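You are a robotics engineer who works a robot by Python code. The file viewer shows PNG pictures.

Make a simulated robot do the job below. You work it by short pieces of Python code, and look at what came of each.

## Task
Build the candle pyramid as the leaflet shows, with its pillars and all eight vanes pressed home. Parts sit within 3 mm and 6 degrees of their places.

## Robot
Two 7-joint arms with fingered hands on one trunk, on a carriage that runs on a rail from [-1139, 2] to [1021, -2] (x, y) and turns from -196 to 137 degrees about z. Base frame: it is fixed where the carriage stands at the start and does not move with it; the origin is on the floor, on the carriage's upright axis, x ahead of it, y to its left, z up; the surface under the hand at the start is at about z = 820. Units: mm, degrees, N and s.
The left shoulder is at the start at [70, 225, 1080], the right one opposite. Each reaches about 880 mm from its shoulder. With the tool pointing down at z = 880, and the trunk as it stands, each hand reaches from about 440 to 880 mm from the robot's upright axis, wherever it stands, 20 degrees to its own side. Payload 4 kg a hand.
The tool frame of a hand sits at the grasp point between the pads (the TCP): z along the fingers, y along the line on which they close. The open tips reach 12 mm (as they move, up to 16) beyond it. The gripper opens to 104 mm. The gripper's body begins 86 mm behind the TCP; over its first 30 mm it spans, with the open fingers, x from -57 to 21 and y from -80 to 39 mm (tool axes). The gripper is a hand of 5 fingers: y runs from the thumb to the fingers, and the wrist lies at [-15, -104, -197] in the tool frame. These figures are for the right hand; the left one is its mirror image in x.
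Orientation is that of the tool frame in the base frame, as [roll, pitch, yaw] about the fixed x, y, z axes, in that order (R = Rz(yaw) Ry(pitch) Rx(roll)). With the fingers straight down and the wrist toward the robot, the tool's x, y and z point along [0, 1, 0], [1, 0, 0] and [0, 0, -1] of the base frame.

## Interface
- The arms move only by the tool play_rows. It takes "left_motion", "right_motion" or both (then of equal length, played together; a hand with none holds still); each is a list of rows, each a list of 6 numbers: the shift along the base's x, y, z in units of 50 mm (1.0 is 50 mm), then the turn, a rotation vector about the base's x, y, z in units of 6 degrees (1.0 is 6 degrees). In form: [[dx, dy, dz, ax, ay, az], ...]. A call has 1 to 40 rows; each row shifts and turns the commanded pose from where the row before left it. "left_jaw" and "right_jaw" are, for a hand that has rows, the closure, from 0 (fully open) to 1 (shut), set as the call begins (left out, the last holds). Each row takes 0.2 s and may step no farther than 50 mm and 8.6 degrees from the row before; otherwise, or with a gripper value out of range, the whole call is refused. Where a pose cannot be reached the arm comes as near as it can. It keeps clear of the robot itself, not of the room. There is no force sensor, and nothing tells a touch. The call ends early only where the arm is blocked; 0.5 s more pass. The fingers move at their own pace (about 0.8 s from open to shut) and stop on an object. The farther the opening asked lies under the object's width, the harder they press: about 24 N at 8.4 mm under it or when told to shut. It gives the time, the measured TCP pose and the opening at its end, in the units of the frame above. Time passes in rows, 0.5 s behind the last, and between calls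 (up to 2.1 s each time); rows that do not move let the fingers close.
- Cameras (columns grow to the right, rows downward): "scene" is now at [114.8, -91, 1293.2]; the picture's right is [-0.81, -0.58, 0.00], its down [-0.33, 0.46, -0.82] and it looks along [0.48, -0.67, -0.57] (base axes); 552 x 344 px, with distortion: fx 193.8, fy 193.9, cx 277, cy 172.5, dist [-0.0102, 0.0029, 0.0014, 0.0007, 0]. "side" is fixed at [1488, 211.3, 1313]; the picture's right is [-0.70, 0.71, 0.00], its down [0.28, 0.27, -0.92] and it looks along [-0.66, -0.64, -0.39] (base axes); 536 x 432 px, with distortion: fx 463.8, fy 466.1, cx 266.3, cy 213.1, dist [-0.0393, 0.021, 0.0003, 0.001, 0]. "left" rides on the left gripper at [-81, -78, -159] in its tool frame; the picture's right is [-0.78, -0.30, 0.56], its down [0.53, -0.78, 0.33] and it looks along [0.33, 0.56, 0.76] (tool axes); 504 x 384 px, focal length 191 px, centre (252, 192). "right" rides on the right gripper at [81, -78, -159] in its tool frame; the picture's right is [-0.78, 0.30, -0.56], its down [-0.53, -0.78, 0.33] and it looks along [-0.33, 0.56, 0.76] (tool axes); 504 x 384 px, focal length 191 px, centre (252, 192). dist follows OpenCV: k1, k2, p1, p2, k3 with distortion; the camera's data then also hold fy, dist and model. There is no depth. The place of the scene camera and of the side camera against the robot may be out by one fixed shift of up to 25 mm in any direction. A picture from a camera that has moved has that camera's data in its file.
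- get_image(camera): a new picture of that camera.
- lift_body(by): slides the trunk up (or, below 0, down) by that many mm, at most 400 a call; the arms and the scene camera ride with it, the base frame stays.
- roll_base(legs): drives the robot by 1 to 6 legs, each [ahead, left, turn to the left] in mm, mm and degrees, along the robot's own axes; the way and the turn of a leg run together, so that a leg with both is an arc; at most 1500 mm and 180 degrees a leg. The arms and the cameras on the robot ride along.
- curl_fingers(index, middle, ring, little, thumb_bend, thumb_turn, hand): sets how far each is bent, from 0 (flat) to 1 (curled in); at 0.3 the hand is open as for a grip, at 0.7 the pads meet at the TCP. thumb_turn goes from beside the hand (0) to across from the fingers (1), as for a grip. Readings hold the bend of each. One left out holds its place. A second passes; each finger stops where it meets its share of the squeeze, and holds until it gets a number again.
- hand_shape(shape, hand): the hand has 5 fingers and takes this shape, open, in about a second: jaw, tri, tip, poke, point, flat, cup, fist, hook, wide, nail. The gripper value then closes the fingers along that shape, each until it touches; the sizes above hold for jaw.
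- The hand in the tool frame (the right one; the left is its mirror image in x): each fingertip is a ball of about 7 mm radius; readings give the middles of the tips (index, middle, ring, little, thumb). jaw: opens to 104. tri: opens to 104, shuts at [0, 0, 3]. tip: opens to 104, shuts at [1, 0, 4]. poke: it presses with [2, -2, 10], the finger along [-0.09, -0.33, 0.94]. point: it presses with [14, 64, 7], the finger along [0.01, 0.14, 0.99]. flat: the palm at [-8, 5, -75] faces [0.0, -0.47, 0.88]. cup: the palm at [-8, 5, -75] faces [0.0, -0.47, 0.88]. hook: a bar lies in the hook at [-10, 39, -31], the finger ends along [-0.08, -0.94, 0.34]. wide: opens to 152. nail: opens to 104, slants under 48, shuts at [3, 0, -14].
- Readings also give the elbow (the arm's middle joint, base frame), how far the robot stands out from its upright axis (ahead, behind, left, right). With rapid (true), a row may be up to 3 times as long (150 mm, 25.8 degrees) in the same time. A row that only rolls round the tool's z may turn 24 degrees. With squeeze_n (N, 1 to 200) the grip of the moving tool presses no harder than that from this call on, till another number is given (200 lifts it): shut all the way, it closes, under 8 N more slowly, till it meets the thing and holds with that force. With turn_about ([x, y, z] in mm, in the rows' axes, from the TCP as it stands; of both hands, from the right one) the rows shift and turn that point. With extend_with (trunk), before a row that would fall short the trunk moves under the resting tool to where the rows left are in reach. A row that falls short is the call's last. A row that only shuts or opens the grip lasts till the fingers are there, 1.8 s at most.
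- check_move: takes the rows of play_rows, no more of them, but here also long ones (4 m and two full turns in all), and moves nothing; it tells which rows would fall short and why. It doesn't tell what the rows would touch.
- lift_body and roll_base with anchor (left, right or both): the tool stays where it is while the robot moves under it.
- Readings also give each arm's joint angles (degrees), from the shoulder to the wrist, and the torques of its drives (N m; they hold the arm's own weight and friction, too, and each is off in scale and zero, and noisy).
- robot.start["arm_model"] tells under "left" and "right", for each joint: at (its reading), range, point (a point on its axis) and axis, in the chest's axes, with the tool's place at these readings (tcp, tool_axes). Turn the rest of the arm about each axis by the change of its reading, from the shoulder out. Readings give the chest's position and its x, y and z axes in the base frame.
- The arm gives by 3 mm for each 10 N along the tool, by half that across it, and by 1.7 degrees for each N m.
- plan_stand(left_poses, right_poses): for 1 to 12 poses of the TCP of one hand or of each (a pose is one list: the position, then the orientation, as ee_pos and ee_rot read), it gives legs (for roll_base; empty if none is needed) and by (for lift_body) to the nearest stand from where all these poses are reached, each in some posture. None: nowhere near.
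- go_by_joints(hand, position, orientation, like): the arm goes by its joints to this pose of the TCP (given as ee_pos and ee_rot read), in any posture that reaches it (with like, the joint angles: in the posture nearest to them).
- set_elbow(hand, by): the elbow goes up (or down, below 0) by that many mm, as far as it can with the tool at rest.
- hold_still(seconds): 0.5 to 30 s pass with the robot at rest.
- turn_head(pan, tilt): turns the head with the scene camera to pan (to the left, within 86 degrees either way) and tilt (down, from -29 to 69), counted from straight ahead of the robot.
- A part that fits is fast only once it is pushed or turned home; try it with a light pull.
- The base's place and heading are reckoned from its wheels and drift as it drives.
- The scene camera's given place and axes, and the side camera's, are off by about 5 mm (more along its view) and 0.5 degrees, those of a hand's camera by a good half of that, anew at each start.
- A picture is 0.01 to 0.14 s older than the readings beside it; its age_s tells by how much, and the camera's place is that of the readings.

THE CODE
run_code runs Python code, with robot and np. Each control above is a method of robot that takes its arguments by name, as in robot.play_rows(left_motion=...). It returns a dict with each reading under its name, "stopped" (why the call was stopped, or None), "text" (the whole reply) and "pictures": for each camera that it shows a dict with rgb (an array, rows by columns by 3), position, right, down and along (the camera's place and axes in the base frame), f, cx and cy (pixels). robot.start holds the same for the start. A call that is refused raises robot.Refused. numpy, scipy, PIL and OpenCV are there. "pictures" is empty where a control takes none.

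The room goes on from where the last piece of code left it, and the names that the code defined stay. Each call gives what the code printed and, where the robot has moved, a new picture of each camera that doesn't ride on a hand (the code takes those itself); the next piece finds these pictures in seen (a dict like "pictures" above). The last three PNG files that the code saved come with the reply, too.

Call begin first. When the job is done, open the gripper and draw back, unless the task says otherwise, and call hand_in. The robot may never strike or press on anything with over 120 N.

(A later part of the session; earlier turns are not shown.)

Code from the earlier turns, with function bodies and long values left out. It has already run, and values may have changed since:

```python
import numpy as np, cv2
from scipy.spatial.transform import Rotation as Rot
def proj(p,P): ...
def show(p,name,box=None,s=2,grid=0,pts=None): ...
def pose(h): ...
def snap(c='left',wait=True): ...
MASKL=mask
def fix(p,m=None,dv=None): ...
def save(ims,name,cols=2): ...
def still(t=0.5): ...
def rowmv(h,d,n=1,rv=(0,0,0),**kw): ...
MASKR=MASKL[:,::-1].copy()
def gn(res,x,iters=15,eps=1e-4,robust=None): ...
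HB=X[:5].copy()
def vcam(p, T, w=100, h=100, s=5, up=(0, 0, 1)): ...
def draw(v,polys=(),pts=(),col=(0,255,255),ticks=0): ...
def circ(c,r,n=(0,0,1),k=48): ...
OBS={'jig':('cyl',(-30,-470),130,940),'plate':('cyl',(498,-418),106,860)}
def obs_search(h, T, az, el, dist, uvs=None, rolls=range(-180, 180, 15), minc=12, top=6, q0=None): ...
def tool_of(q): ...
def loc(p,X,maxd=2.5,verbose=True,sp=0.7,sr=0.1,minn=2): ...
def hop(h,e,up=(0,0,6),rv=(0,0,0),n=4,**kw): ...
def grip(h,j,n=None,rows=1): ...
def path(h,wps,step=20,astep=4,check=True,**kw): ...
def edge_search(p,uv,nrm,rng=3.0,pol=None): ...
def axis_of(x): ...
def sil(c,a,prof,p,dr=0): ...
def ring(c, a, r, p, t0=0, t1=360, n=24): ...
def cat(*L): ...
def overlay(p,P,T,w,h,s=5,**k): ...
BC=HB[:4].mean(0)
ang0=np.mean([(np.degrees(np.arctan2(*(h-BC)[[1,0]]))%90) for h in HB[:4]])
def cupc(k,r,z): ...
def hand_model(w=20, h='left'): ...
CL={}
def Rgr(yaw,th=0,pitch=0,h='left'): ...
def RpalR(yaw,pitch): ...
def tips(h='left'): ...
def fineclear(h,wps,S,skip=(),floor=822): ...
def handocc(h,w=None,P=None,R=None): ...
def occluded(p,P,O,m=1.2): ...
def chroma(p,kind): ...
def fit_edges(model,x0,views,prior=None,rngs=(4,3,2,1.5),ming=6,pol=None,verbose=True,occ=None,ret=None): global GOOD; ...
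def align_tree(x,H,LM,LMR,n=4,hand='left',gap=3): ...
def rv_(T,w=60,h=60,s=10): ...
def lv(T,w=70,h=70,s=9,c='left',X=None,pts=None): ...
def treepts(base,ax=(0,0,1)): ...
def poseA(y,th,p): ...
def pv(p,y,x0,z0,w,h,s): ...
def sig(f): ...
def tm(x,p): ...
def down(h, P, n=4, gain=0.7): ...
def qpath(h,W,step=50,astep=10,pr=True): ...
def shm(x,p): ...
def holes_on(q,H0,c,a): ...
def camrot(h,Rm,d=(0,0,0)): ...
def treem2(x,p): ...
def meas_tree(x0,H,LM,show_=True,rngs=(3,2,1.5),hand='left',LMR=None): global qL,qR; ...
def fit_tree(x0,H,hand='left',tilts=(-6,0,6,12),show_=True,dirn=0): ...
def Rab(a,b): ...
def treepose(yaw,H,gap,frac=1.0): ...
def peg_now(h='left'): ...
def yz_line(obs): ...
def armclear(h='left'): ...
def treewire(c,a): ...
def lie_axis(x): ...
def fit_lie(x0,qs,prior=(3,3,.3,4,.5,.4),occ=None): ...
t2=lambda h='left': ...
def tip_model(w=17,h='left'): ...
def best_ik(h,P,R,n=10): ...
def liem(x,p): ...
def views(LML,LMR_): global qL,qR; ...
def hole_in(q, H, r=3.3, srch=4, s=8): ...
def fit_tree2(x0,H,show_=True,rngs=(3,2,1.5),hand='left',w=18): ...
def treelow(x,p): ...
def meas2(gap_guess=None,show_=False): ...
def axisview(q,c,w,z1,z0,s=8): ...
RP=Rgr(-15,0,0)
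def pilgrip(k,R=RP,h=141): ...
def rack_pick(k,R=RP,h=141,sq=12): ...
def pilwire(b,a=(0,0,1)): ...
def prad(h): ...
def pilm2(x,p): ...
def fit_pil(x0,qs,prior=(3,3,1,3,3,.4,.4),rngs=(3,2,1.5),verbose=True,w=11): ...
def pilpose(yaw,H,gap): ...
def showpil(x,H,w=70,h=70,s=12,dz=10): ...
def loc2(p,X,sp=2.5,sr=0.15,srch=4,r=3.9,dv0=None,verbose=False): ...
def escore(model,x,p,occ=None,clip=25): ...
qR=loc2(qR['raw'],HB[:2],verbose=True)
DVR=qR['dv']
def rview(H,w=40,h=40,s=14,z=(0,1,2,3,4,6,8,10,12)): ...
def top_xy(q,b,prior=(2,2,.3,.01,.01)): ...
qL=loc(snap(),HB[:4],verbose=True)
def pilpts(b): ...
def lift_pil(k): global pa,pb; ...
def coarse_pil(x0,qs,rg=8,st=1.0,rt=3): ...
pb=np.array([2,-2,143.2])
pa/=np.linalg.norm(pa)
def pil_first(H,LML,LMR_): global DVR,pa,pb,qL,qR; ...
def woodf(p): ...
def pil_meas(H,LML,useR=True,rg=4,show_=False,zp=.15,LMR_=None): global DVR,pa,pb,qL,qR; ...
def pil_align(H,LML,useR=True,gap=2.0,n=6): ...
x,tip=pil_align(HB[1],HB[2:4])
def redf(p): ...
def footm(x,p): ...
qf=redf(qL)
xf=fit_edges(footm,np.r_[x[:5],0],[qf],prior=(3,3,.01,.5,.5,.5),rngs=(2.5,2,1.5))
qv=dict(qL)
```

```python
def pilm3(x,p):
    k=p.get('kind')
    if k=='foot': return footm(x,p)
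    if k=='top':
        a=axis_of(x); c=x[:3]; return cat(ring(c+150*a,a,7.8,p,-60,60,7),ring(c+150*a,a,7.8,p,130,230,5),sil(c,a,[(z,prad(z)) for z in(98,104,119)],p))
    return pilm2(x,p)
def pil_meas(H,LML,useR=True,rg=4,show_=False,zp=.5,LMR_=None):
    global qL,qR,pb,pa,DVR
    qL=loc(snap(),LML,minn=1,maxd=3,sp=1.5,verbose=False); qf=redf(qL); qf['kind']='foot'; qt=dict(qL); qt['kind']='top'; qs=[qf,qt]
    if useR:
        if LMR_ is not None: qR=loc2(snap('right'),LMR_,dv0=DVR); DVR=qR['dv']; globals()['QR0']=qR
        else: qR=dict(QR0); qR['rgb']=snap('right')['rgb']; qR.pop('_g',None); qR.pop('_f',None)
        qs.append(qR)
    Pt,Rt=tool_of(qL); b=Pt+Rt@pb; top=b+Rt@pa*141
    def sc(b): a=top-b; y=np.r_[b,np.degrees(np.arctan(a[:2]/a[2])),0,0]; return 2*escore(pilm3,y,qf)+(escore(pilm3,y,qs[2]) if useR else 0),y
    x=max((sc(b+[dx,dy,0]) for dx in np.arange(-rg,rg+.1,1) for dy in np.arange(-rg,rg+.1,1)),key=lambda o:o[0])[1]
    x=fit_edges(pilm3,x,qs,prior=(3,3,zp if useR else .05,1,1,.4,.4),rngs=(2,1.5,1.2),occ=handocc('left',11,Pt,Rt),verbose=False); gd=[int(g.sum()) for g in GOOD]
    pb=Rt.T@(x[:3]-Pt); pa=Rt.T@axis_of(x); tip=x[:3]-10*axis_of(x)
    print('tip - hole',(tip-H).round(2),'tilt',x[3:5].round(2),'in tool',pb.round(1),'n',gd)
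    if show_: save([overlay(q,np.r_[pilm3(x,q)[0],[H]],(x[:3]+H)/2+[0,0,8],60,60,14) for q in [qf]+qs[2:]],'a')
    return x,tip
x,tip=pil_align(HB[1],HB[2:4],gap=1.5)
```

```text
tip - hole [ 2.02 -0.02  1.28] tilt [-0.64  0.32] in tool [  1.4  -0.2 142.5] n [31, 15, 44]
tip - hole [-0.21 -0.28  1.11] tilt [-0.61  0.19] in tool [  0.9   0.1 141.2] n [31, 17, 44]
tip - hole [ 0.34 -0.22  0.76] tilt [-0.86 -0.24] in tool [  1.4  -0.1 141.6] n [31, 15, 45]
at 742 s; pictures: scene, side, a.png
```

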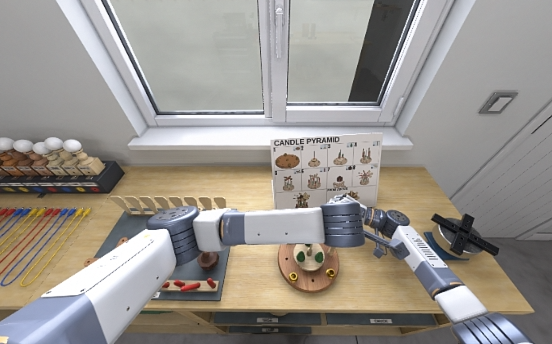

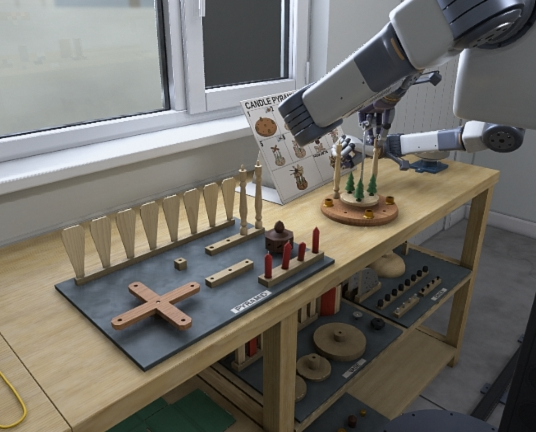

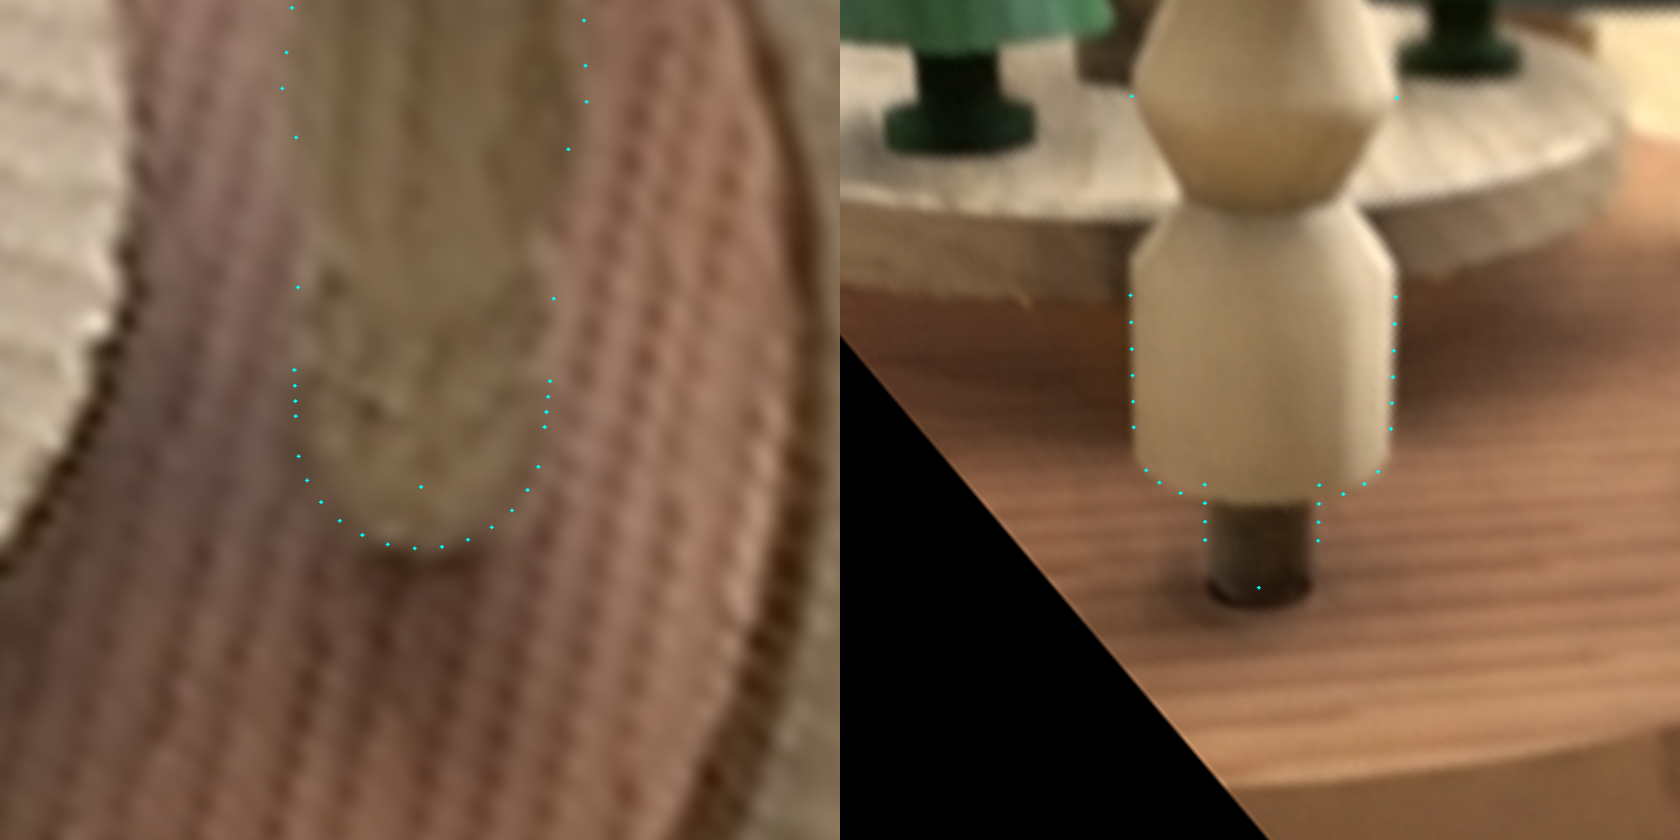

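```python
def rview(H,w=40,h=40,s=14,z=(0,1,2,3,4,6,8,10,12)):
    q=dict(QR0); q['rgb']=snap('right')['rgb']; v=vcam(q,H+[0,0,10],w,h,s); d=H-q['position']; d[2]=0; d/=np.linalg.norm(d); sdv=np.cross(d,[0,0,1])
    return draw(v,[np.array([H+sdv*sg*9.5+[0,0,k],H+sdv*sg*(13 if k%2==0 else 11.5)+[0,0,k]]) for k in z for sg in(1,-1)]+[ring(H,np.array([0,0,1.]),8.7,q,-90,90)[0]])
Pb=pose('left')[0]; ims=[]
for d in (3.5,4,3.5):
    rowmv('left',[0,0,-d],n=4); still(); print(pose('left')[0]-Pb,tips()); ims.append(rview(HB[1]))
save(ims,'a',3)
```

```text
[-1.   0.6 -3.5] [[-8.9, 8.4, 3.8], [9.0, 11.3, 4.1], [-0.5, -12.0, 3.1]]
[-0.7  1.1 -6.9] [[-8.9, 8.4, 3.8], [9.0, 11.3, 4.1], [-0.5, -12.0, 3.1]]
[  0.    0.8 -10.3] [[-8.9, 8.4, 3.8], [9.3, 11.8, 3.9], [1.2, -12.9, 3.7]]
at 747 s; pictures: scene, side, a.png
```

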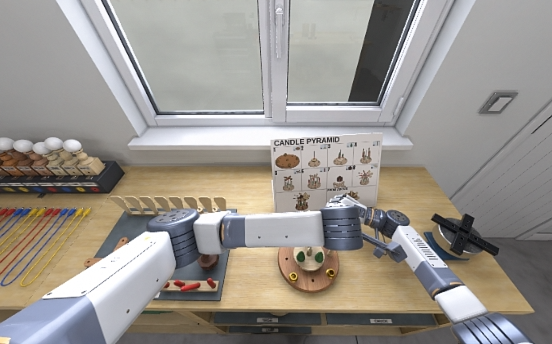

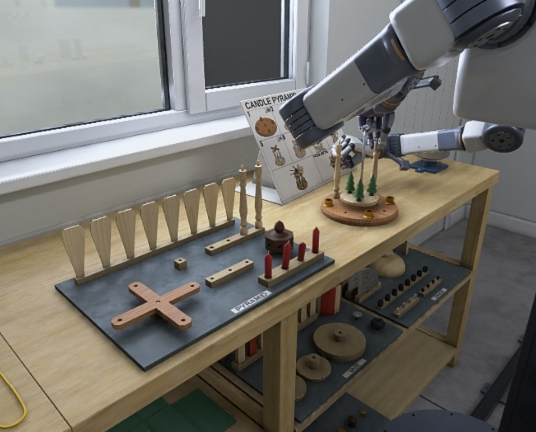

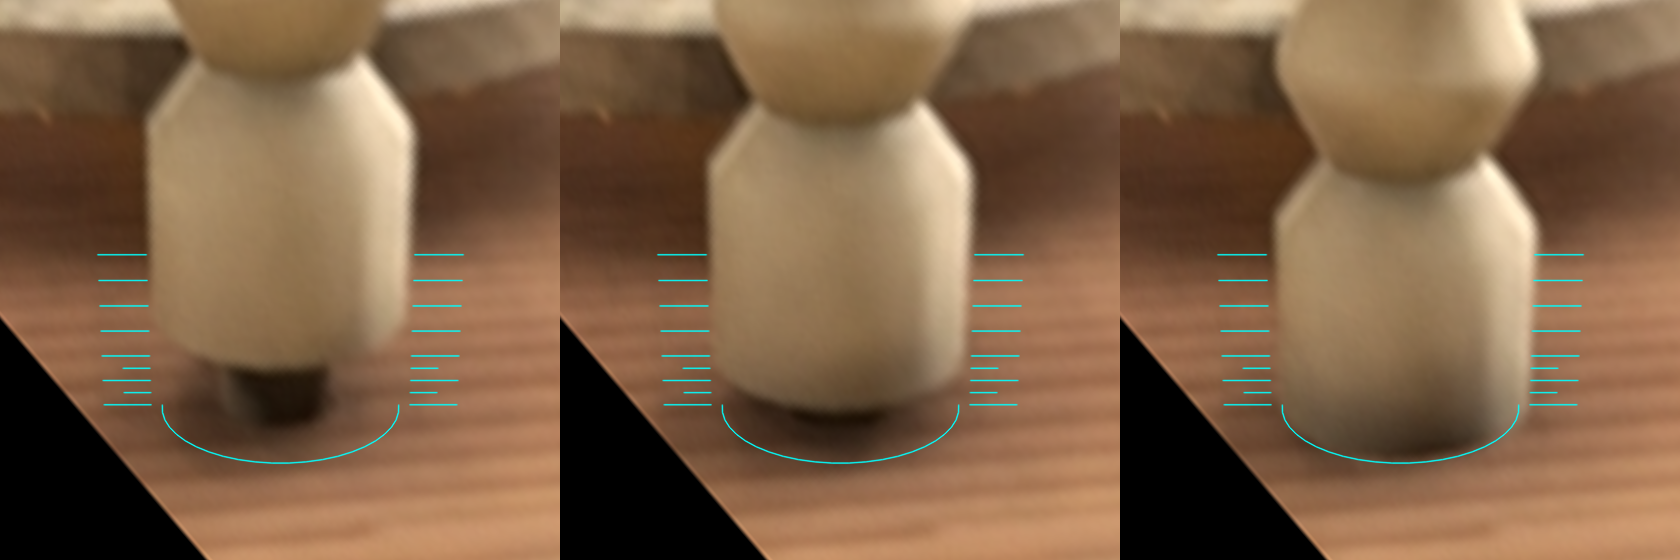

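```python
def press_home(H,LML,view=True,n=8):
    ims=[]
    grip('left',1.0,22); still(); Pb=pose('left')[0]
    rowmv('left',[0,0,-n-.5],n=6); still(); print('pressed',pose('left')[0]-Pb,tips())
    rowmv('left',[0,0,n],n=5); print('unloaded',pose('left')[0]-Pb)
    grip('left',1.0,2); still()
    if view: ims.append(rview(H))
    q1=loc(snap(),LML,verbose=False,minn=1); t1=top_xy(q1,H)-H
    rowmv('left',[0,0,4],n=4); still(); print('pulled',pose('left')[0]-Pb)
    if view: ims.append(rview(H))
    q2=loc(snap(),LML,verbose=False,minn=1); t2_=top_xy(q2,H)-H
    grip('left',0.70,200); still(); q3=loc(snap(),LML,verbose=False,minn=1); t3=top_xy(q3,H)-H
    print('top before pull',t1,'pulled',t2_,'free',t3)
    ims+=[draw(vcam(q,H+[0,0,150],50,50,11.2),[circ(H+[0,0,150],7.9)]) for q in(q1,q2,q3)]
    save(ims,'a',3)
press_home(HB[1],HB[2:4])
```

```text
gap 3.1 tips [[-8.8, 6.5, 3.7], [7.0, 11.9, 3.9], [25.0, -4.2, -63.5], [36.7, -6.0, -70.3], [0.7, -11.0, 2.1]]
pressed [ 0.3 -1.1 -2.7] [[-11.8, 6.4, 3.5], [9.2, 12.4, 4.9], [-2.1, -6.9, 2.3]]
unloaded [-0.4 -1.1 -1.9]
gap 4.7 tips [[-10.4, 9.3, 3.6], [9.8, 14.3, 5.6], [24.8, -3.9, -64.7], [37.1, -5.2, -71.2], [-0.5, -7.0, 2.0]]
loc: too few 0
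pulled [-0.9 -1.5  2.9]
loc: too few 0
gap 29.6 tips [[-9.0, 23.0, 3.6], [8.5, 22.9, 3.8], [25.3, -6.1, -56.5], [36.1, -8.0, -61.8], [0.2, -23.1, 2.7]]
loc: too few 0
top before pull [  0.76   1.62 150.  ] pulled [ -3.02  -3.35 150.05] free [  5.09  -0.23 150.03]
at 757 s; pictures: scene, side, a.png
```

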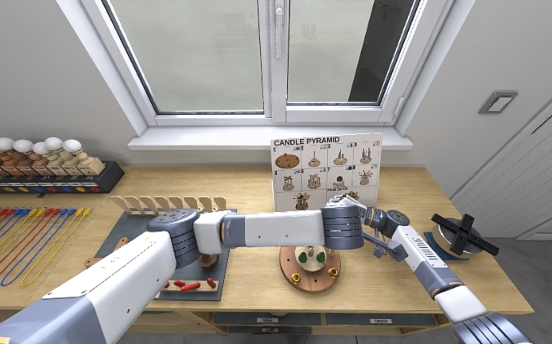

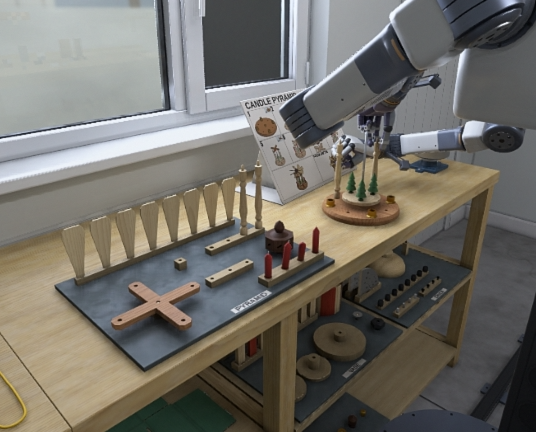

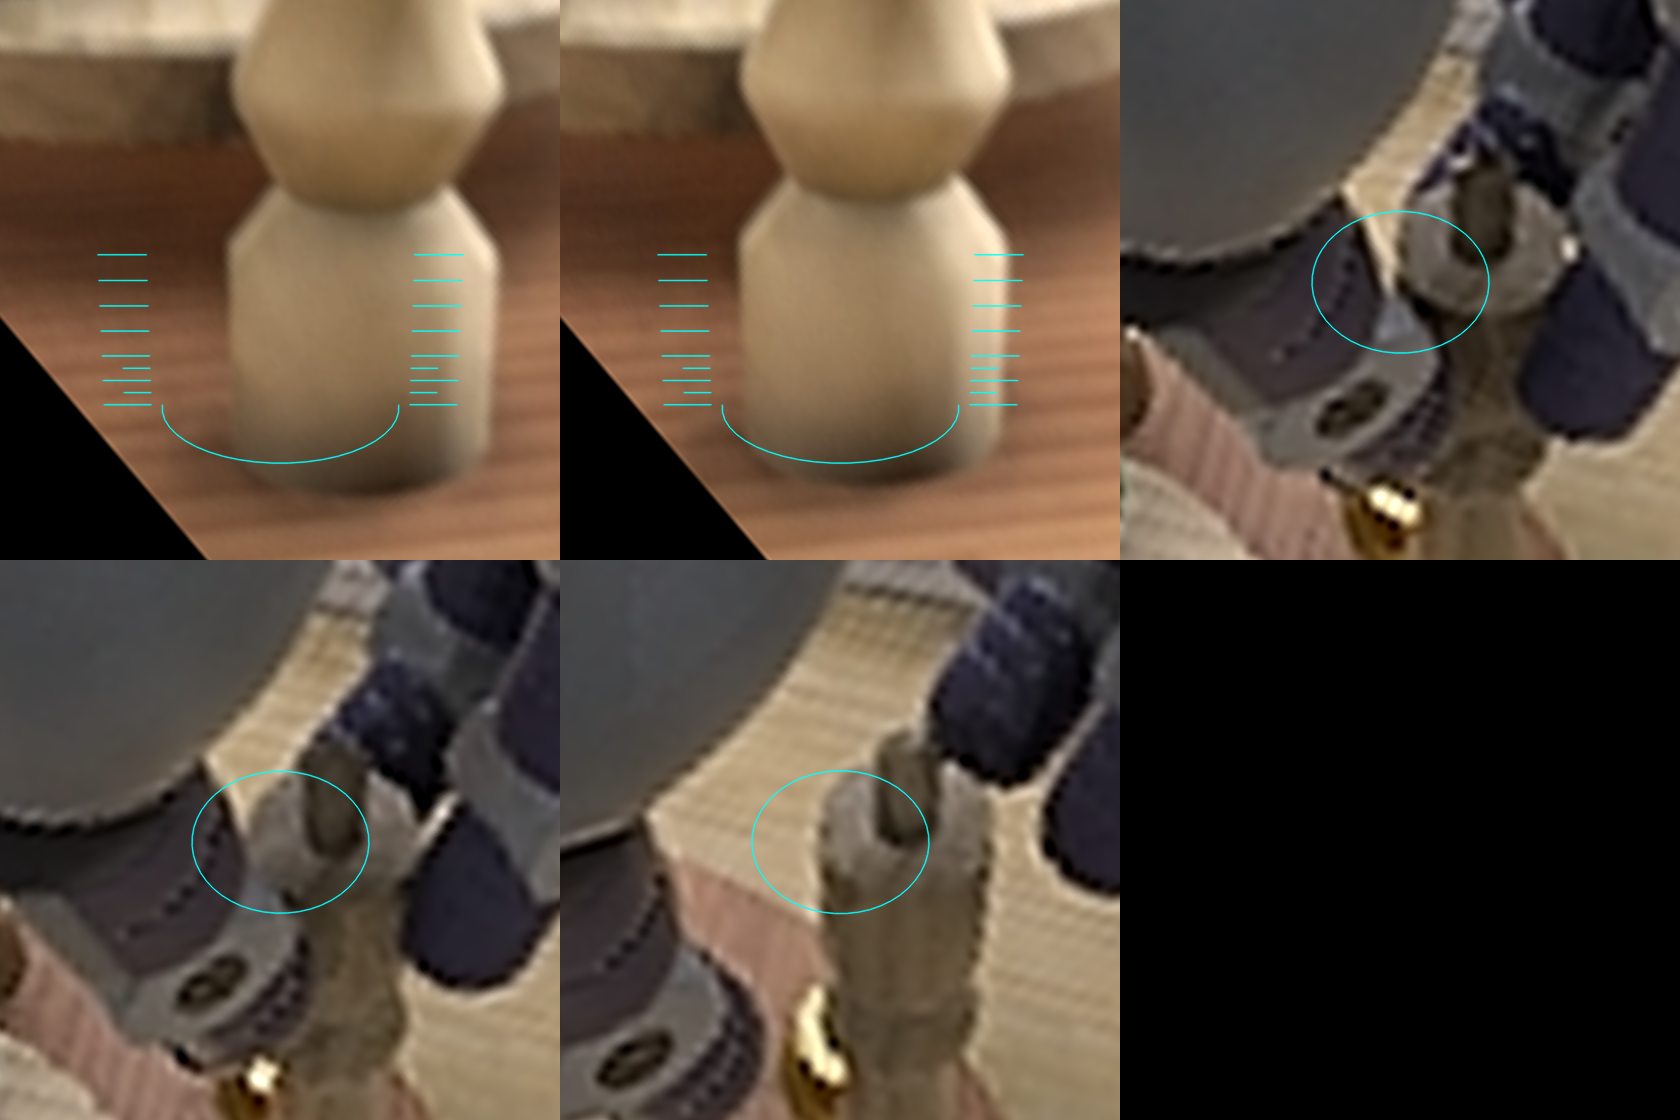

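```python
print(BC,ang0)
P0,R0=pose('left')
path('left',[(P0+[-3,-2,0],R0),(P0+[-3,-2,50],R0),(P0+[20,20,75],R0),([560,-400,1065],Rgr(-30,0,0))],step=12,astep=4); still()
q=fix(snap()); save([draw(vcam(q,[498,-418,841.5],240,240,4.5),[circ(h,3.9) for h in HB[:4]]+[circ(cupc(k,82.5,857.5),7.1) for k in range(4)])],'a')
```

```text
[ 498.24 -417.63  841.5 ] 5.418133006758897
left at [ 561.8 -399.4 1066.7] err [1.8 0.6 1.7] q [60.1, 21.5, -75.1, 129.2, 34.8, -94.0, 62.9] elbow [928.1, -354.9, 1164.5] tips [[-8.5, 22.1, 3.8], [8.5, 22.9, 3.8], [0.2, -23.1, 2.7]]
at 762 s; pictures: scene, side, a.png
```

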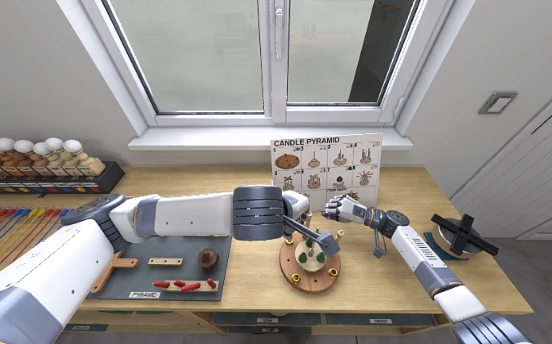

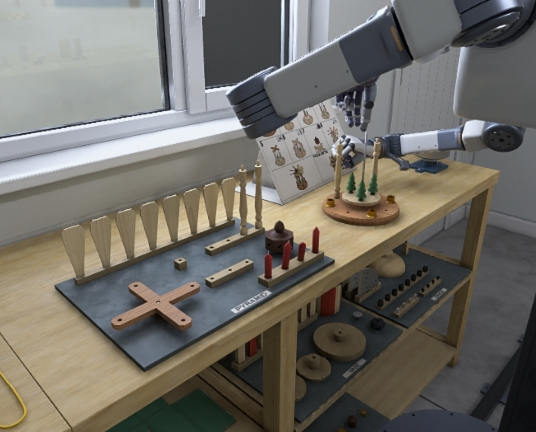

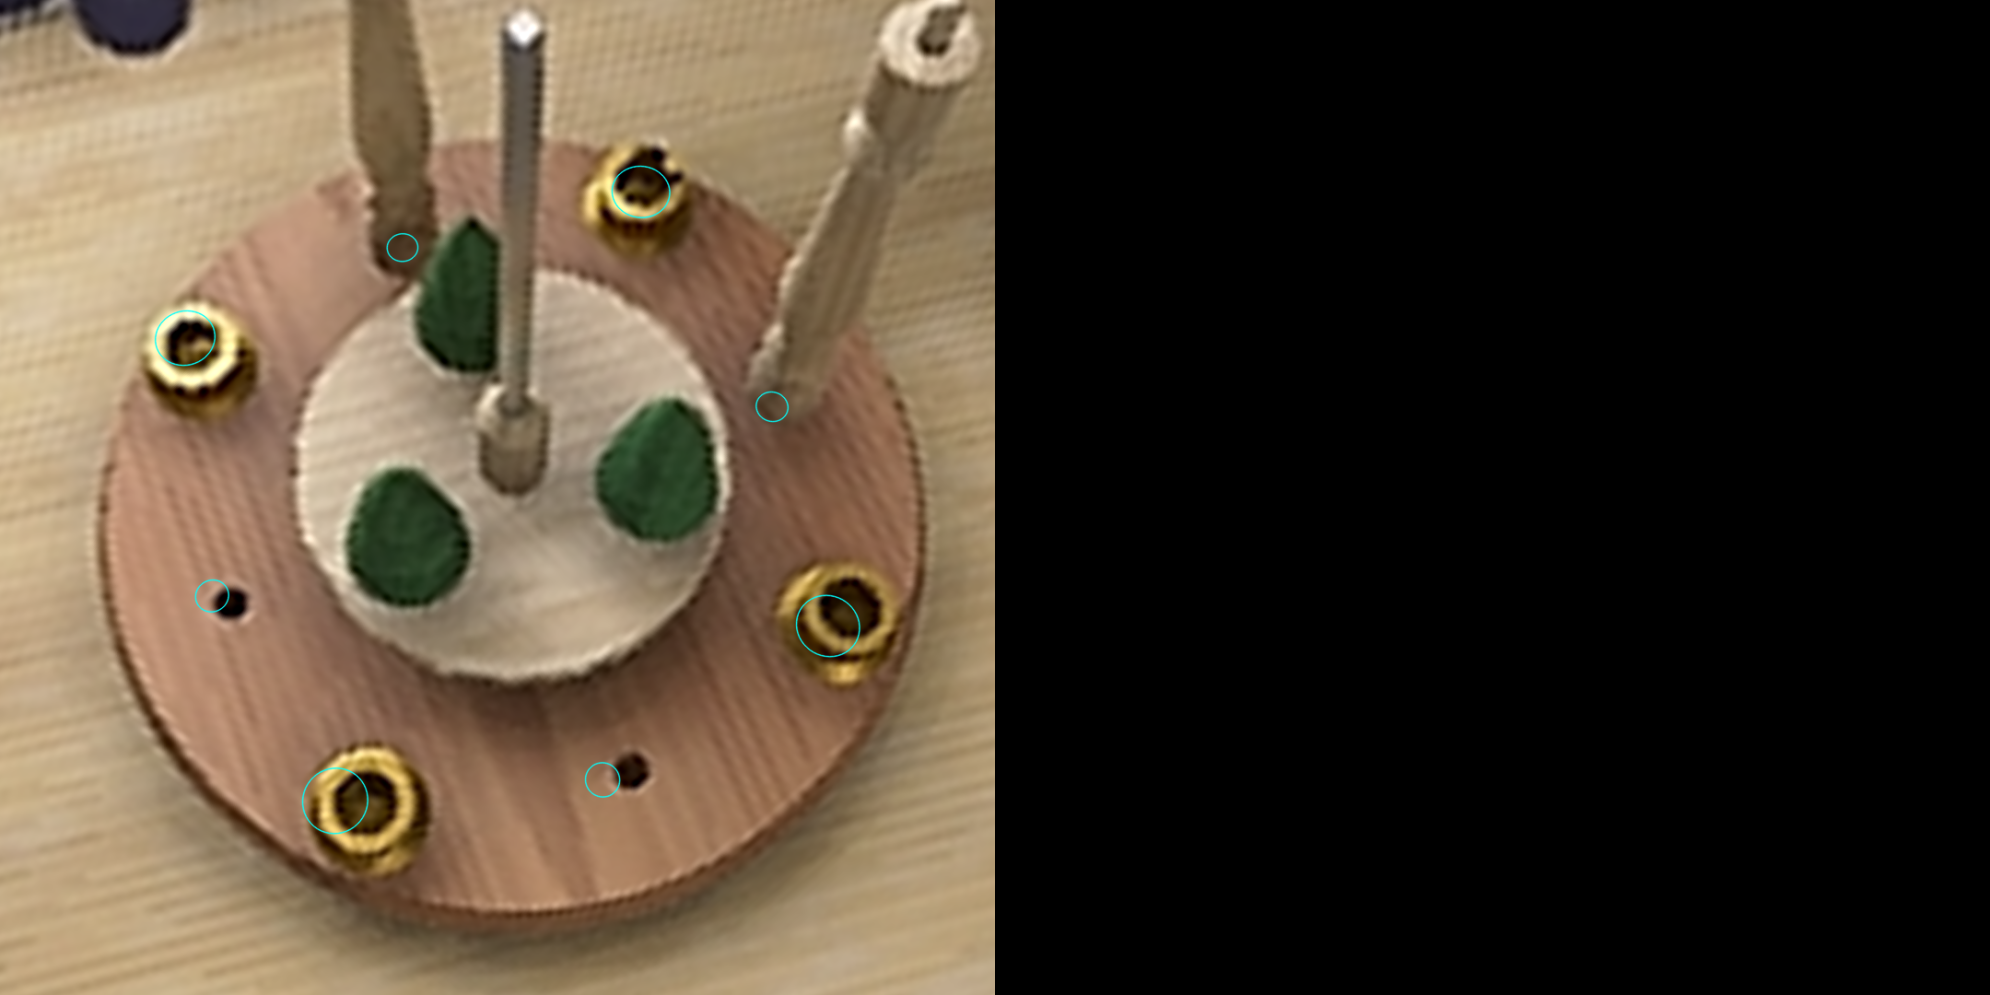

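```python
Z=np.array([0,0,1.])
def platepts(x):
    c=np.array([x[0],x[1],841.5]); hs=[c+71.65*np.array([np.cos(np.radians(x[2]+k)),np.sin(np.radians(x[2]+k)),0]) for k in(-90,180,90,0)]
    cs=[c+[0,0,16]+82.5*np.array([np.cos(np.radians(x[2]+45+90*k)),np.sin(np.radians(x[2]+45+90*k)),0]) for k in range(4)]
    return c,np.array(hs),np.array(cs)
FREE=[2,3]; CUPFREE=[0,1,2,3]
def platem(x,p):
    c,hs,cs=platepts(x)
    L=[ring(hs[k],Z,3.89,p,0,330,12) for k in FREE]+[ring(cs[k],Z,7.13,p,0,330,12) for k in CUPFREE]+[ring(c-[0,0,1],Z,97.83,p,100,260,30)]
    return cat(*L)
def set_plate(x):
    global BC,ang0,HB,PX
    PX=np.array(x[:3],float); BC,hs,cs=platepts(x); ang0=x[2]; HB=np.r_[hs,[BC+[0,0,9.7]]]
    for k in range(4):
        if k not in FREE: CL['P%d'%k]=pilpts(HB[k])
    CL['shaft']=[np.r_[BC[:2],864.5+z,3.0 if z>34 else 7.6] for z in np.arange(2,170,2)]
    CL['cups']=[np.r_[p,2] for c in cs for z in(845,850,855.5) for p in circ(np.r_[c[:2],z],8.6,k=12)]
    CL['disc']=[np.r_[p,4.2] for r in range(4,47,6) for p in circ(np.r_[BC[:2],860.3],r,k=max(6,r))]
    CL['plate']=[np.r_[p,6] for r in range(50,93,7) for p in circ(np.r_[BC[:2],835.5],r,k=r)]
    for k in('treeA','treeB','treeC'): CL.pop(k,None)
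    CL['trees']=[np.r_[p,r] for z,r in((880,12),(895,9),(910,5),(920,2)) for p in circ(np.r_[BC[:2],z],33,k=30)]
def fit_plate(qs,x0,rg=0,ra=0):
    x=np.array(x0,float)
    if rg: x=max(((sum(escore(platem,x+[a,b,c],q) for q in qs),x+[a,b,c]) for a in np.arange(-rg,rg+.1,1) for b in np.arange(-rg,rg+.1,1) for c in np.arange(-ra,ra+.1,.7)),key=lambda o:o[0])[1]
    return fit_edges(platem,x,qs,prior=(3,3,2),rngs=(2,1.5,1.2))
print(platepts([498.24,-417.63,5.418])[1]-HB[:4])
xp=fit_plate([q],[494.5,-418,8],rg=3,ra=2.1); set_plate(xp)
save([overlay(q,np.r_[platem(xp,q)[0],circ(HB[0]+[0,0,150],7.9,k=12),circ(HB[1]+[0,0,150],7.9,k=12)],BC+[0,0,30],240,270,5)],'a',1)
```

```text
[[-0.02 -0.04 -0.03]
 [ 0.01  0.    0.05]
 [-0.02  0.04  0.11]
 [ 0.02  0.01 -0.14]]
fit [ 494.34 -417.72    7.78] sd [0.09 0.09 0.07] ['99/102 med 0.17']
at 762 s; pictures: a.png
```

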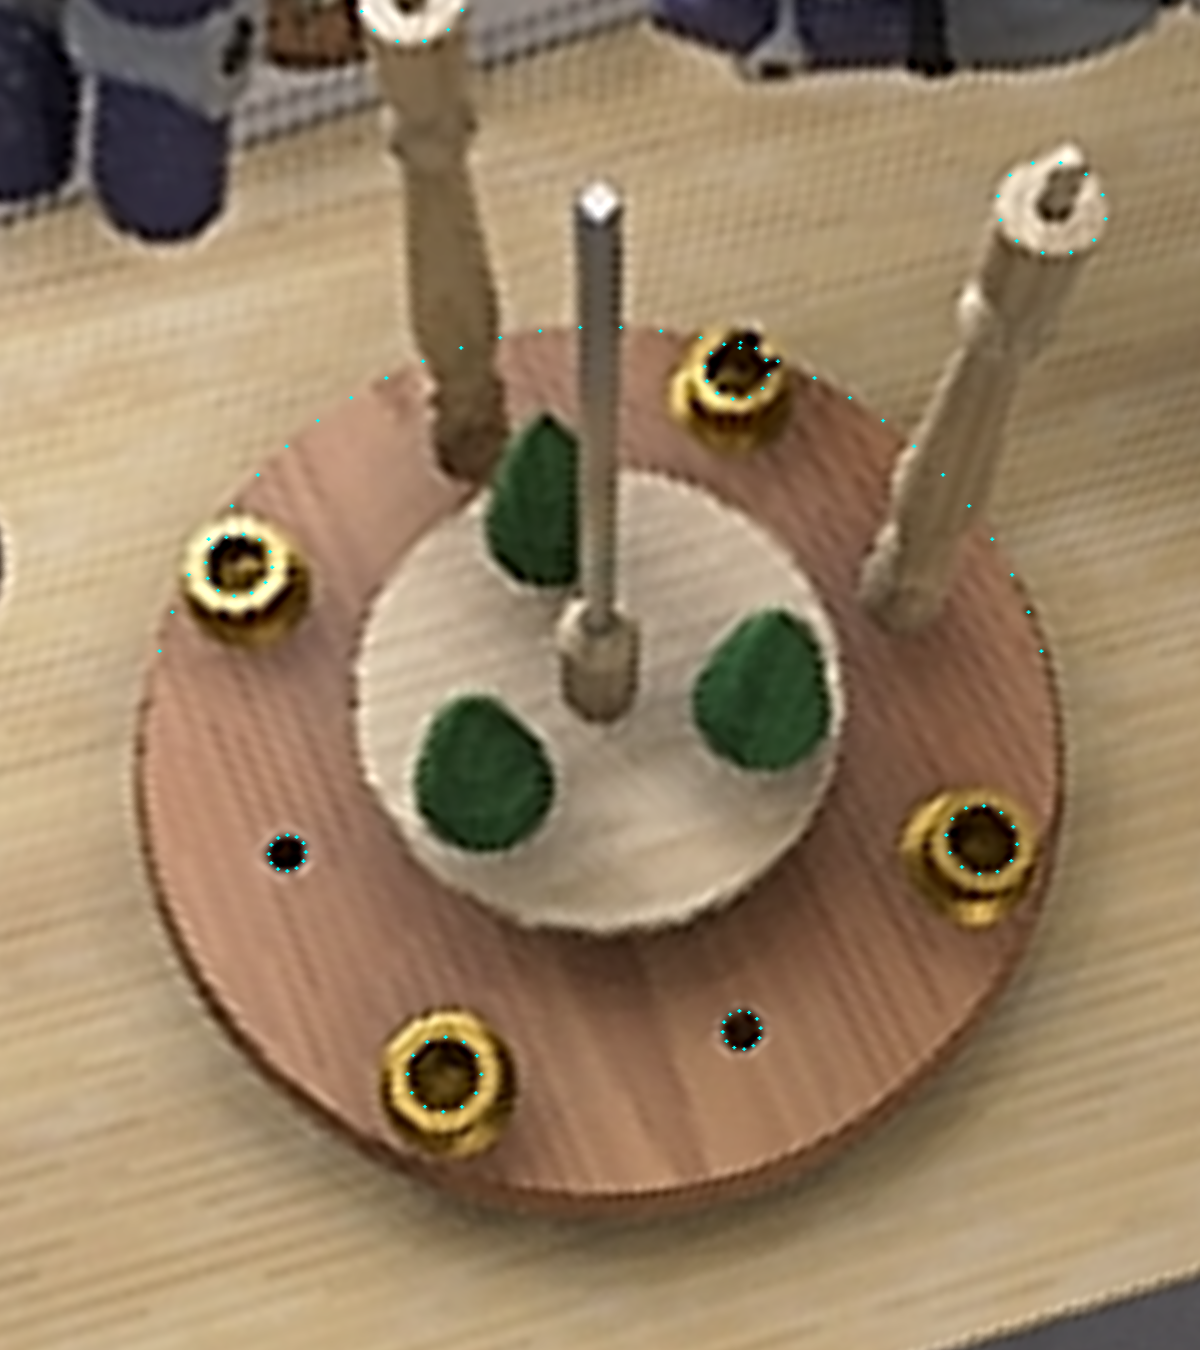

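```python
def upd_obs():
    OBS['plate']=('cyl',tuple(BC[:2]),102,860); OBS['tt']=('cyl',tuple(BC[:2]),8,1040); OBS['disc']=('cyl',tuple(BC[:2]),52,930)
    for k in range(4): OBS['P%d'%k]=('cyl',tuple(HB[k][:2]),12,1005)
upd_obs()
print('HB2'); o2=obs_search('right',HB[2],170,20,160,top=4)
print('HB2 b'); o2b=obs_search('right',HB[2],140,20,160,top=4)
print('HB3'); o3=obs_search('right',HB[3],122,20,190,top=4)
```

```text
HB2
65 P [ 487. -197.  898.] q [  39.   64. -106.  107.  -32.   41. -110.] (48.2, 'bench', 7) (52, 110) roll -150 mg 37
62 P [ 475. -188.  860.] q [  40.   62. -110.  105.  -36.   35. -122.] (41.8, 'bench', 4) (52, 110) roll -165 mg 37
57 P [ 499. -214.  878.] q [  26.   62.  -95.  104.  -26.   35. -131.] (36.7, 'bench', 0) (122, 110) roll -165 mg 40
51 P [ 519. -253.  892.] q [  67.   54. -138.  114.   10.   21. -113.] (42.2, 'bench', 0) (122, 190) roll -135 mg 9
HB2 b
61 P [ 555. -205.  860.] q [   9.   57.  -86.  114.    2.    5. -156.] (52.3, 'bench', 7) (52, 110) roll -165 mg 16
60 P [ 561. -227.  866.] q [  15.   57.  -89.  120.   31.   -6. -157.] (48.9, 'bench', 0) (52, 190) roll -150 mg 15
57 P [ 561. -233.  864.] q [  21.   57.  -89.  122.   60.  -18. -160.] (51.4, 'bench', 0) (52, 270) roll -135 mg 12
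55 P [ 564. -248.  896.] q [  64.   48. -137.  122.   73.   14. -145.] (52.3, 'bench', 7) (52, 270) roll -120 mg 10
HB3
23 P [ 647. -334.  876.] q [ -23.   16.  -41.  115.   10.  -30. -163.] (13.7, 'bench', 0) (122, 190) roll -150 mg 9
17 P [ 658. -306.  888.] q [ -21.   23.  -49.  109.   -4.   -9. -168.] (13.1, 'bench', 0) (122, 110) roll -165 mg 4
at 762 s; pictures: none, as the robot has not moved
```

```python
def locp(p,verbose=False,sp=1.5,sr=.15,tops=None):
    # camera pose against the plate: free holes, cups, rim and pillar tops
    tops=[k for k in range(4) if k not in FREE] if tops is None else tops
    d=np.zeros(6); mk=MASKL if p['cam']=='left' else MASKR
    for rg in (2.5,1.5,1.2):
        q=fix(p,dv=d); P,Po,Pt=cat(platem(PX,q),*[ring(HB[k]+[0,0,150],Z,7.9,q,0,330,12) for k in tops]); uv=proj(q,P); tn=proj(q,Pt)-uv; n=np.c_[-tn[:,1],tn[:,0]]; n/=np.linalg.norm(n,axis=1)[:,None]
        ins=(uv[:,0]>4)&(uv[:,0]<499)&(uv[:,1]>4)&(uv[:,1]<379)&((P-q['position'])@q['along']>20); P,uv,n=P[ins],uv[ins],n[ins]
        off,g=edge_search(q,uv,n,rg); good=(g>8)&(mk[uv[:,1].astype(int),uv[:,0].astype(int)]>0); P,n,tg=P[good],n[good],(uv+n*off[:,None])[good]
        d,r,sd=gn(lambda d: np.r_[((proj(fix(p,dv=d),P)-tg)*n).sum(1)/0.3,d[:3]/sp,d[3:]/sr],d,iters=5,robust=1.0)
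    if verbose: print('locp',p['cam'],d,'n',len(P),'med %.2f'%(np.median(np.abs(r[:-6]))*0.3))
    return fix(p,dv=d)
PG=pilgrip(2)
W=[([720,-470,1065],RP),(PG+[0,0,70],RP)]
path('left',W,step=25,astep=5); still()
q0,q1=rack_pick(2,sq=5); zt=tool_of(q1)[0][2]-843.7; print('z in tool',zt)
rowmv('left',[0,0,20],n=7); still(1.0); print(tips())
pb=np.array([0,-1,zt-0.7]); pa=np.array([0,0,-1.])
P0,R0=pose('left'); Pq,Rq=pilpose(-30,HB[2],30); CL.pop('pil2',None)
W=[(P0+[0,8,25],R0),([830,-462,1060],R0),([720,-445,1060],R0),([600,-375,1045],Rq),([530,-345,1042],Rq),(Pq+[0,0,12],Rq),(Pq,Rq)]
print(fineclear('left',W,hand_model(12),skip=('pil1',)))
path('left',W,step=14,astep=3); still(1.0)
q=locp(snap(),True); save([show(q,None,s=2,pts=HB[:4]),draw(vcam(q,HB[2]+[0,0,80],90,120,6),pts=[HB[2]])],'a')
```

```text
left at [ 839.1 -499.9 1055.9] err [-0.74 -0.12 -2.2 ] q [53.7, 66.5, -61.0, 123.9, 51.9, -64.6, 42.7] elbow [1126.1, -196.0, 1237.8] tips [[-8.5, 22.1, 3.8], [8.5, 22.9, 3.8], [0.2, -23.1, 2.7]]
servo 1 at [ 840.26 -499.99  988.81] err [ 0.42 -0.21  0.71] rot [-0.12 -0.31  0.37]
gap 8.0 tips [[-8.1, 10.0, 3.8], [9.0, 10.0, 4.0], [24.5, -6.9, -59.8], [36.2, -8.2, -66.0], [0.2, -13.1, 3.1]]
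z in tool 144.7255802311172
[[-8.9, 9.5, 4.2], [9.0, 10.0, 4.0], [0.3, -13.4, 2.6]]
((28.4, 'shaft', [9.0, 39.0, -30.0]), [484.0, -348.0, 1016.0])
left at [ 483.9 -347.4 1013.5] err [-0.24  0.2  -2.03] q [53.9, 7.6, -84.9, 122.8, 22.4, -97.4, 69.6] elbow [847.9, -345.3, 1120.4] tips [[-8.9, 9.5, 4.2], [9.0, 10.0, 4.0], [-0.2, -13.0, 3.4]]
locp left [ 1.19 -1.17 -0.15 -0.01 -0.04  0.07] n 65 med 0.14
at 784 s; pictures: scene, side, a.png
```

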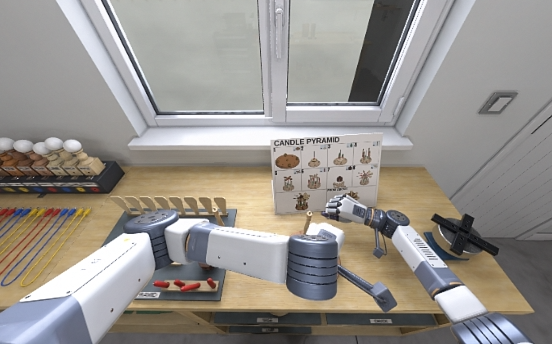

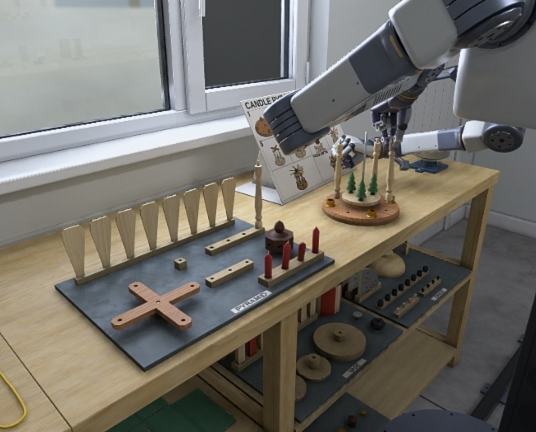

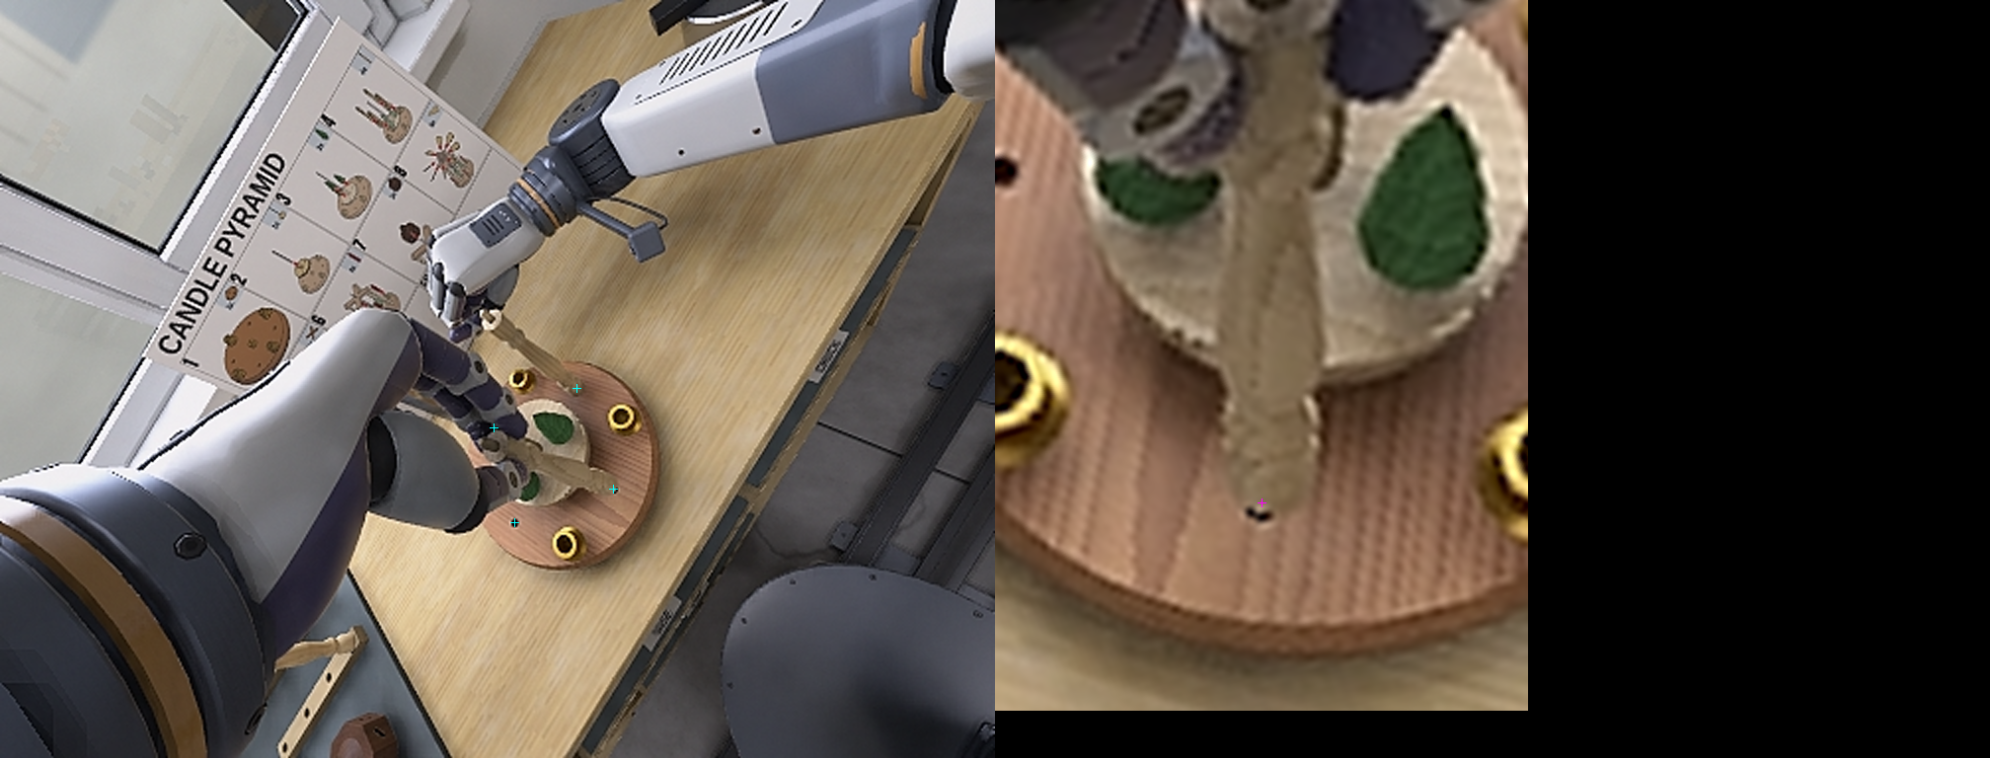

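```python
def locq(free,tops):
    global FREE
    F=FREE; FREE=free
    try: return locp(snap(),tops=tops)
    finally: FREE=F
def pil_meas(H,LML,useR=False,rg=4,show_=False,**k):
    global qL,pb,pa
    qL=locq(*LML); qf=redf(qL); qf['kind']='foot'; qt=dict(qL); qt['kind']='top'; qs=[qf,qt]
    Pt,Rt=tool_of(qL); b=Pt+Rt@pb; top=b+Rt@pa*141
    def sc(b): a=top-b; y=np.r_[b,np.degrees(np.arctan(a[:2]/a[2])),0,0]; return escore(pilm3,y,qf),y
    x=max((sc(b+[dx,dy,0]) for dx in np.arange(-rg,rg+.1,1) for dy in np.arange(-rg,rg+.1,1)),key=lambda o:o[0])[1]
    x=fit_edges(pilm3,x,qs,prior=(3,3,.01,1,1,.4,.4),rngs=(2,1.5,1.2),occ=handocc('left',11,Pt,Rt),verbose=False); gd=[int(g.sum()) for g in GOOD]
    pb=Rt.T@(x[:3]-Pt); pa=Rt.T@axis_of(x); tip=x[:3]-10*axis_of(x)
    print('tip - hole',(tip-H).round(2),'tilt',x[3:5].round(2),'in tool',pb.round(1),'n',gd)
    if show_: save([overlay(qf,np.r_[pilm3(x,qf)[0],[H]],(x[:3]+H)/2+[0,0,8],60,60,14),overlay(qt,pilm3(x,qt)[0],x[:3]+[0,0,140],60,60,14)],'a')
    return x,tip
LM2=([3],[0,1])
x,tip=pil_align(HB[2],LM2,useR=False,gap=2.0)
```

```text
tip - hole [-2.54  1.68 18.35] tilt [ 1.02 -1.72] in tool [ -3.5  -1.  144. ] n [24, 14]
tip - hole [ 0.93 -0.66  6.69] tilt [-0.01  0.5 ] in tool [ -3.   -0.2 144.1] n [25, 15]
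tip - hole [-0.81  0.48  3.89] tilt [0.23 0.16] in tool [ -3.9  -0.6 144. ] n [26, 15]
tip - hole [-0.04  0.09  2.82] tilt [-0.03  0.1 ] in tool [ -3.4  -1.  144. ] n [27, 15]
tip - hole [0.15 0.38 2.81] tilt [-0.14 -0.  ] in tool [ -3.3  -1.3 144. ] n [27, 16]
at 791 s; pictures: scene, side, a.png
```

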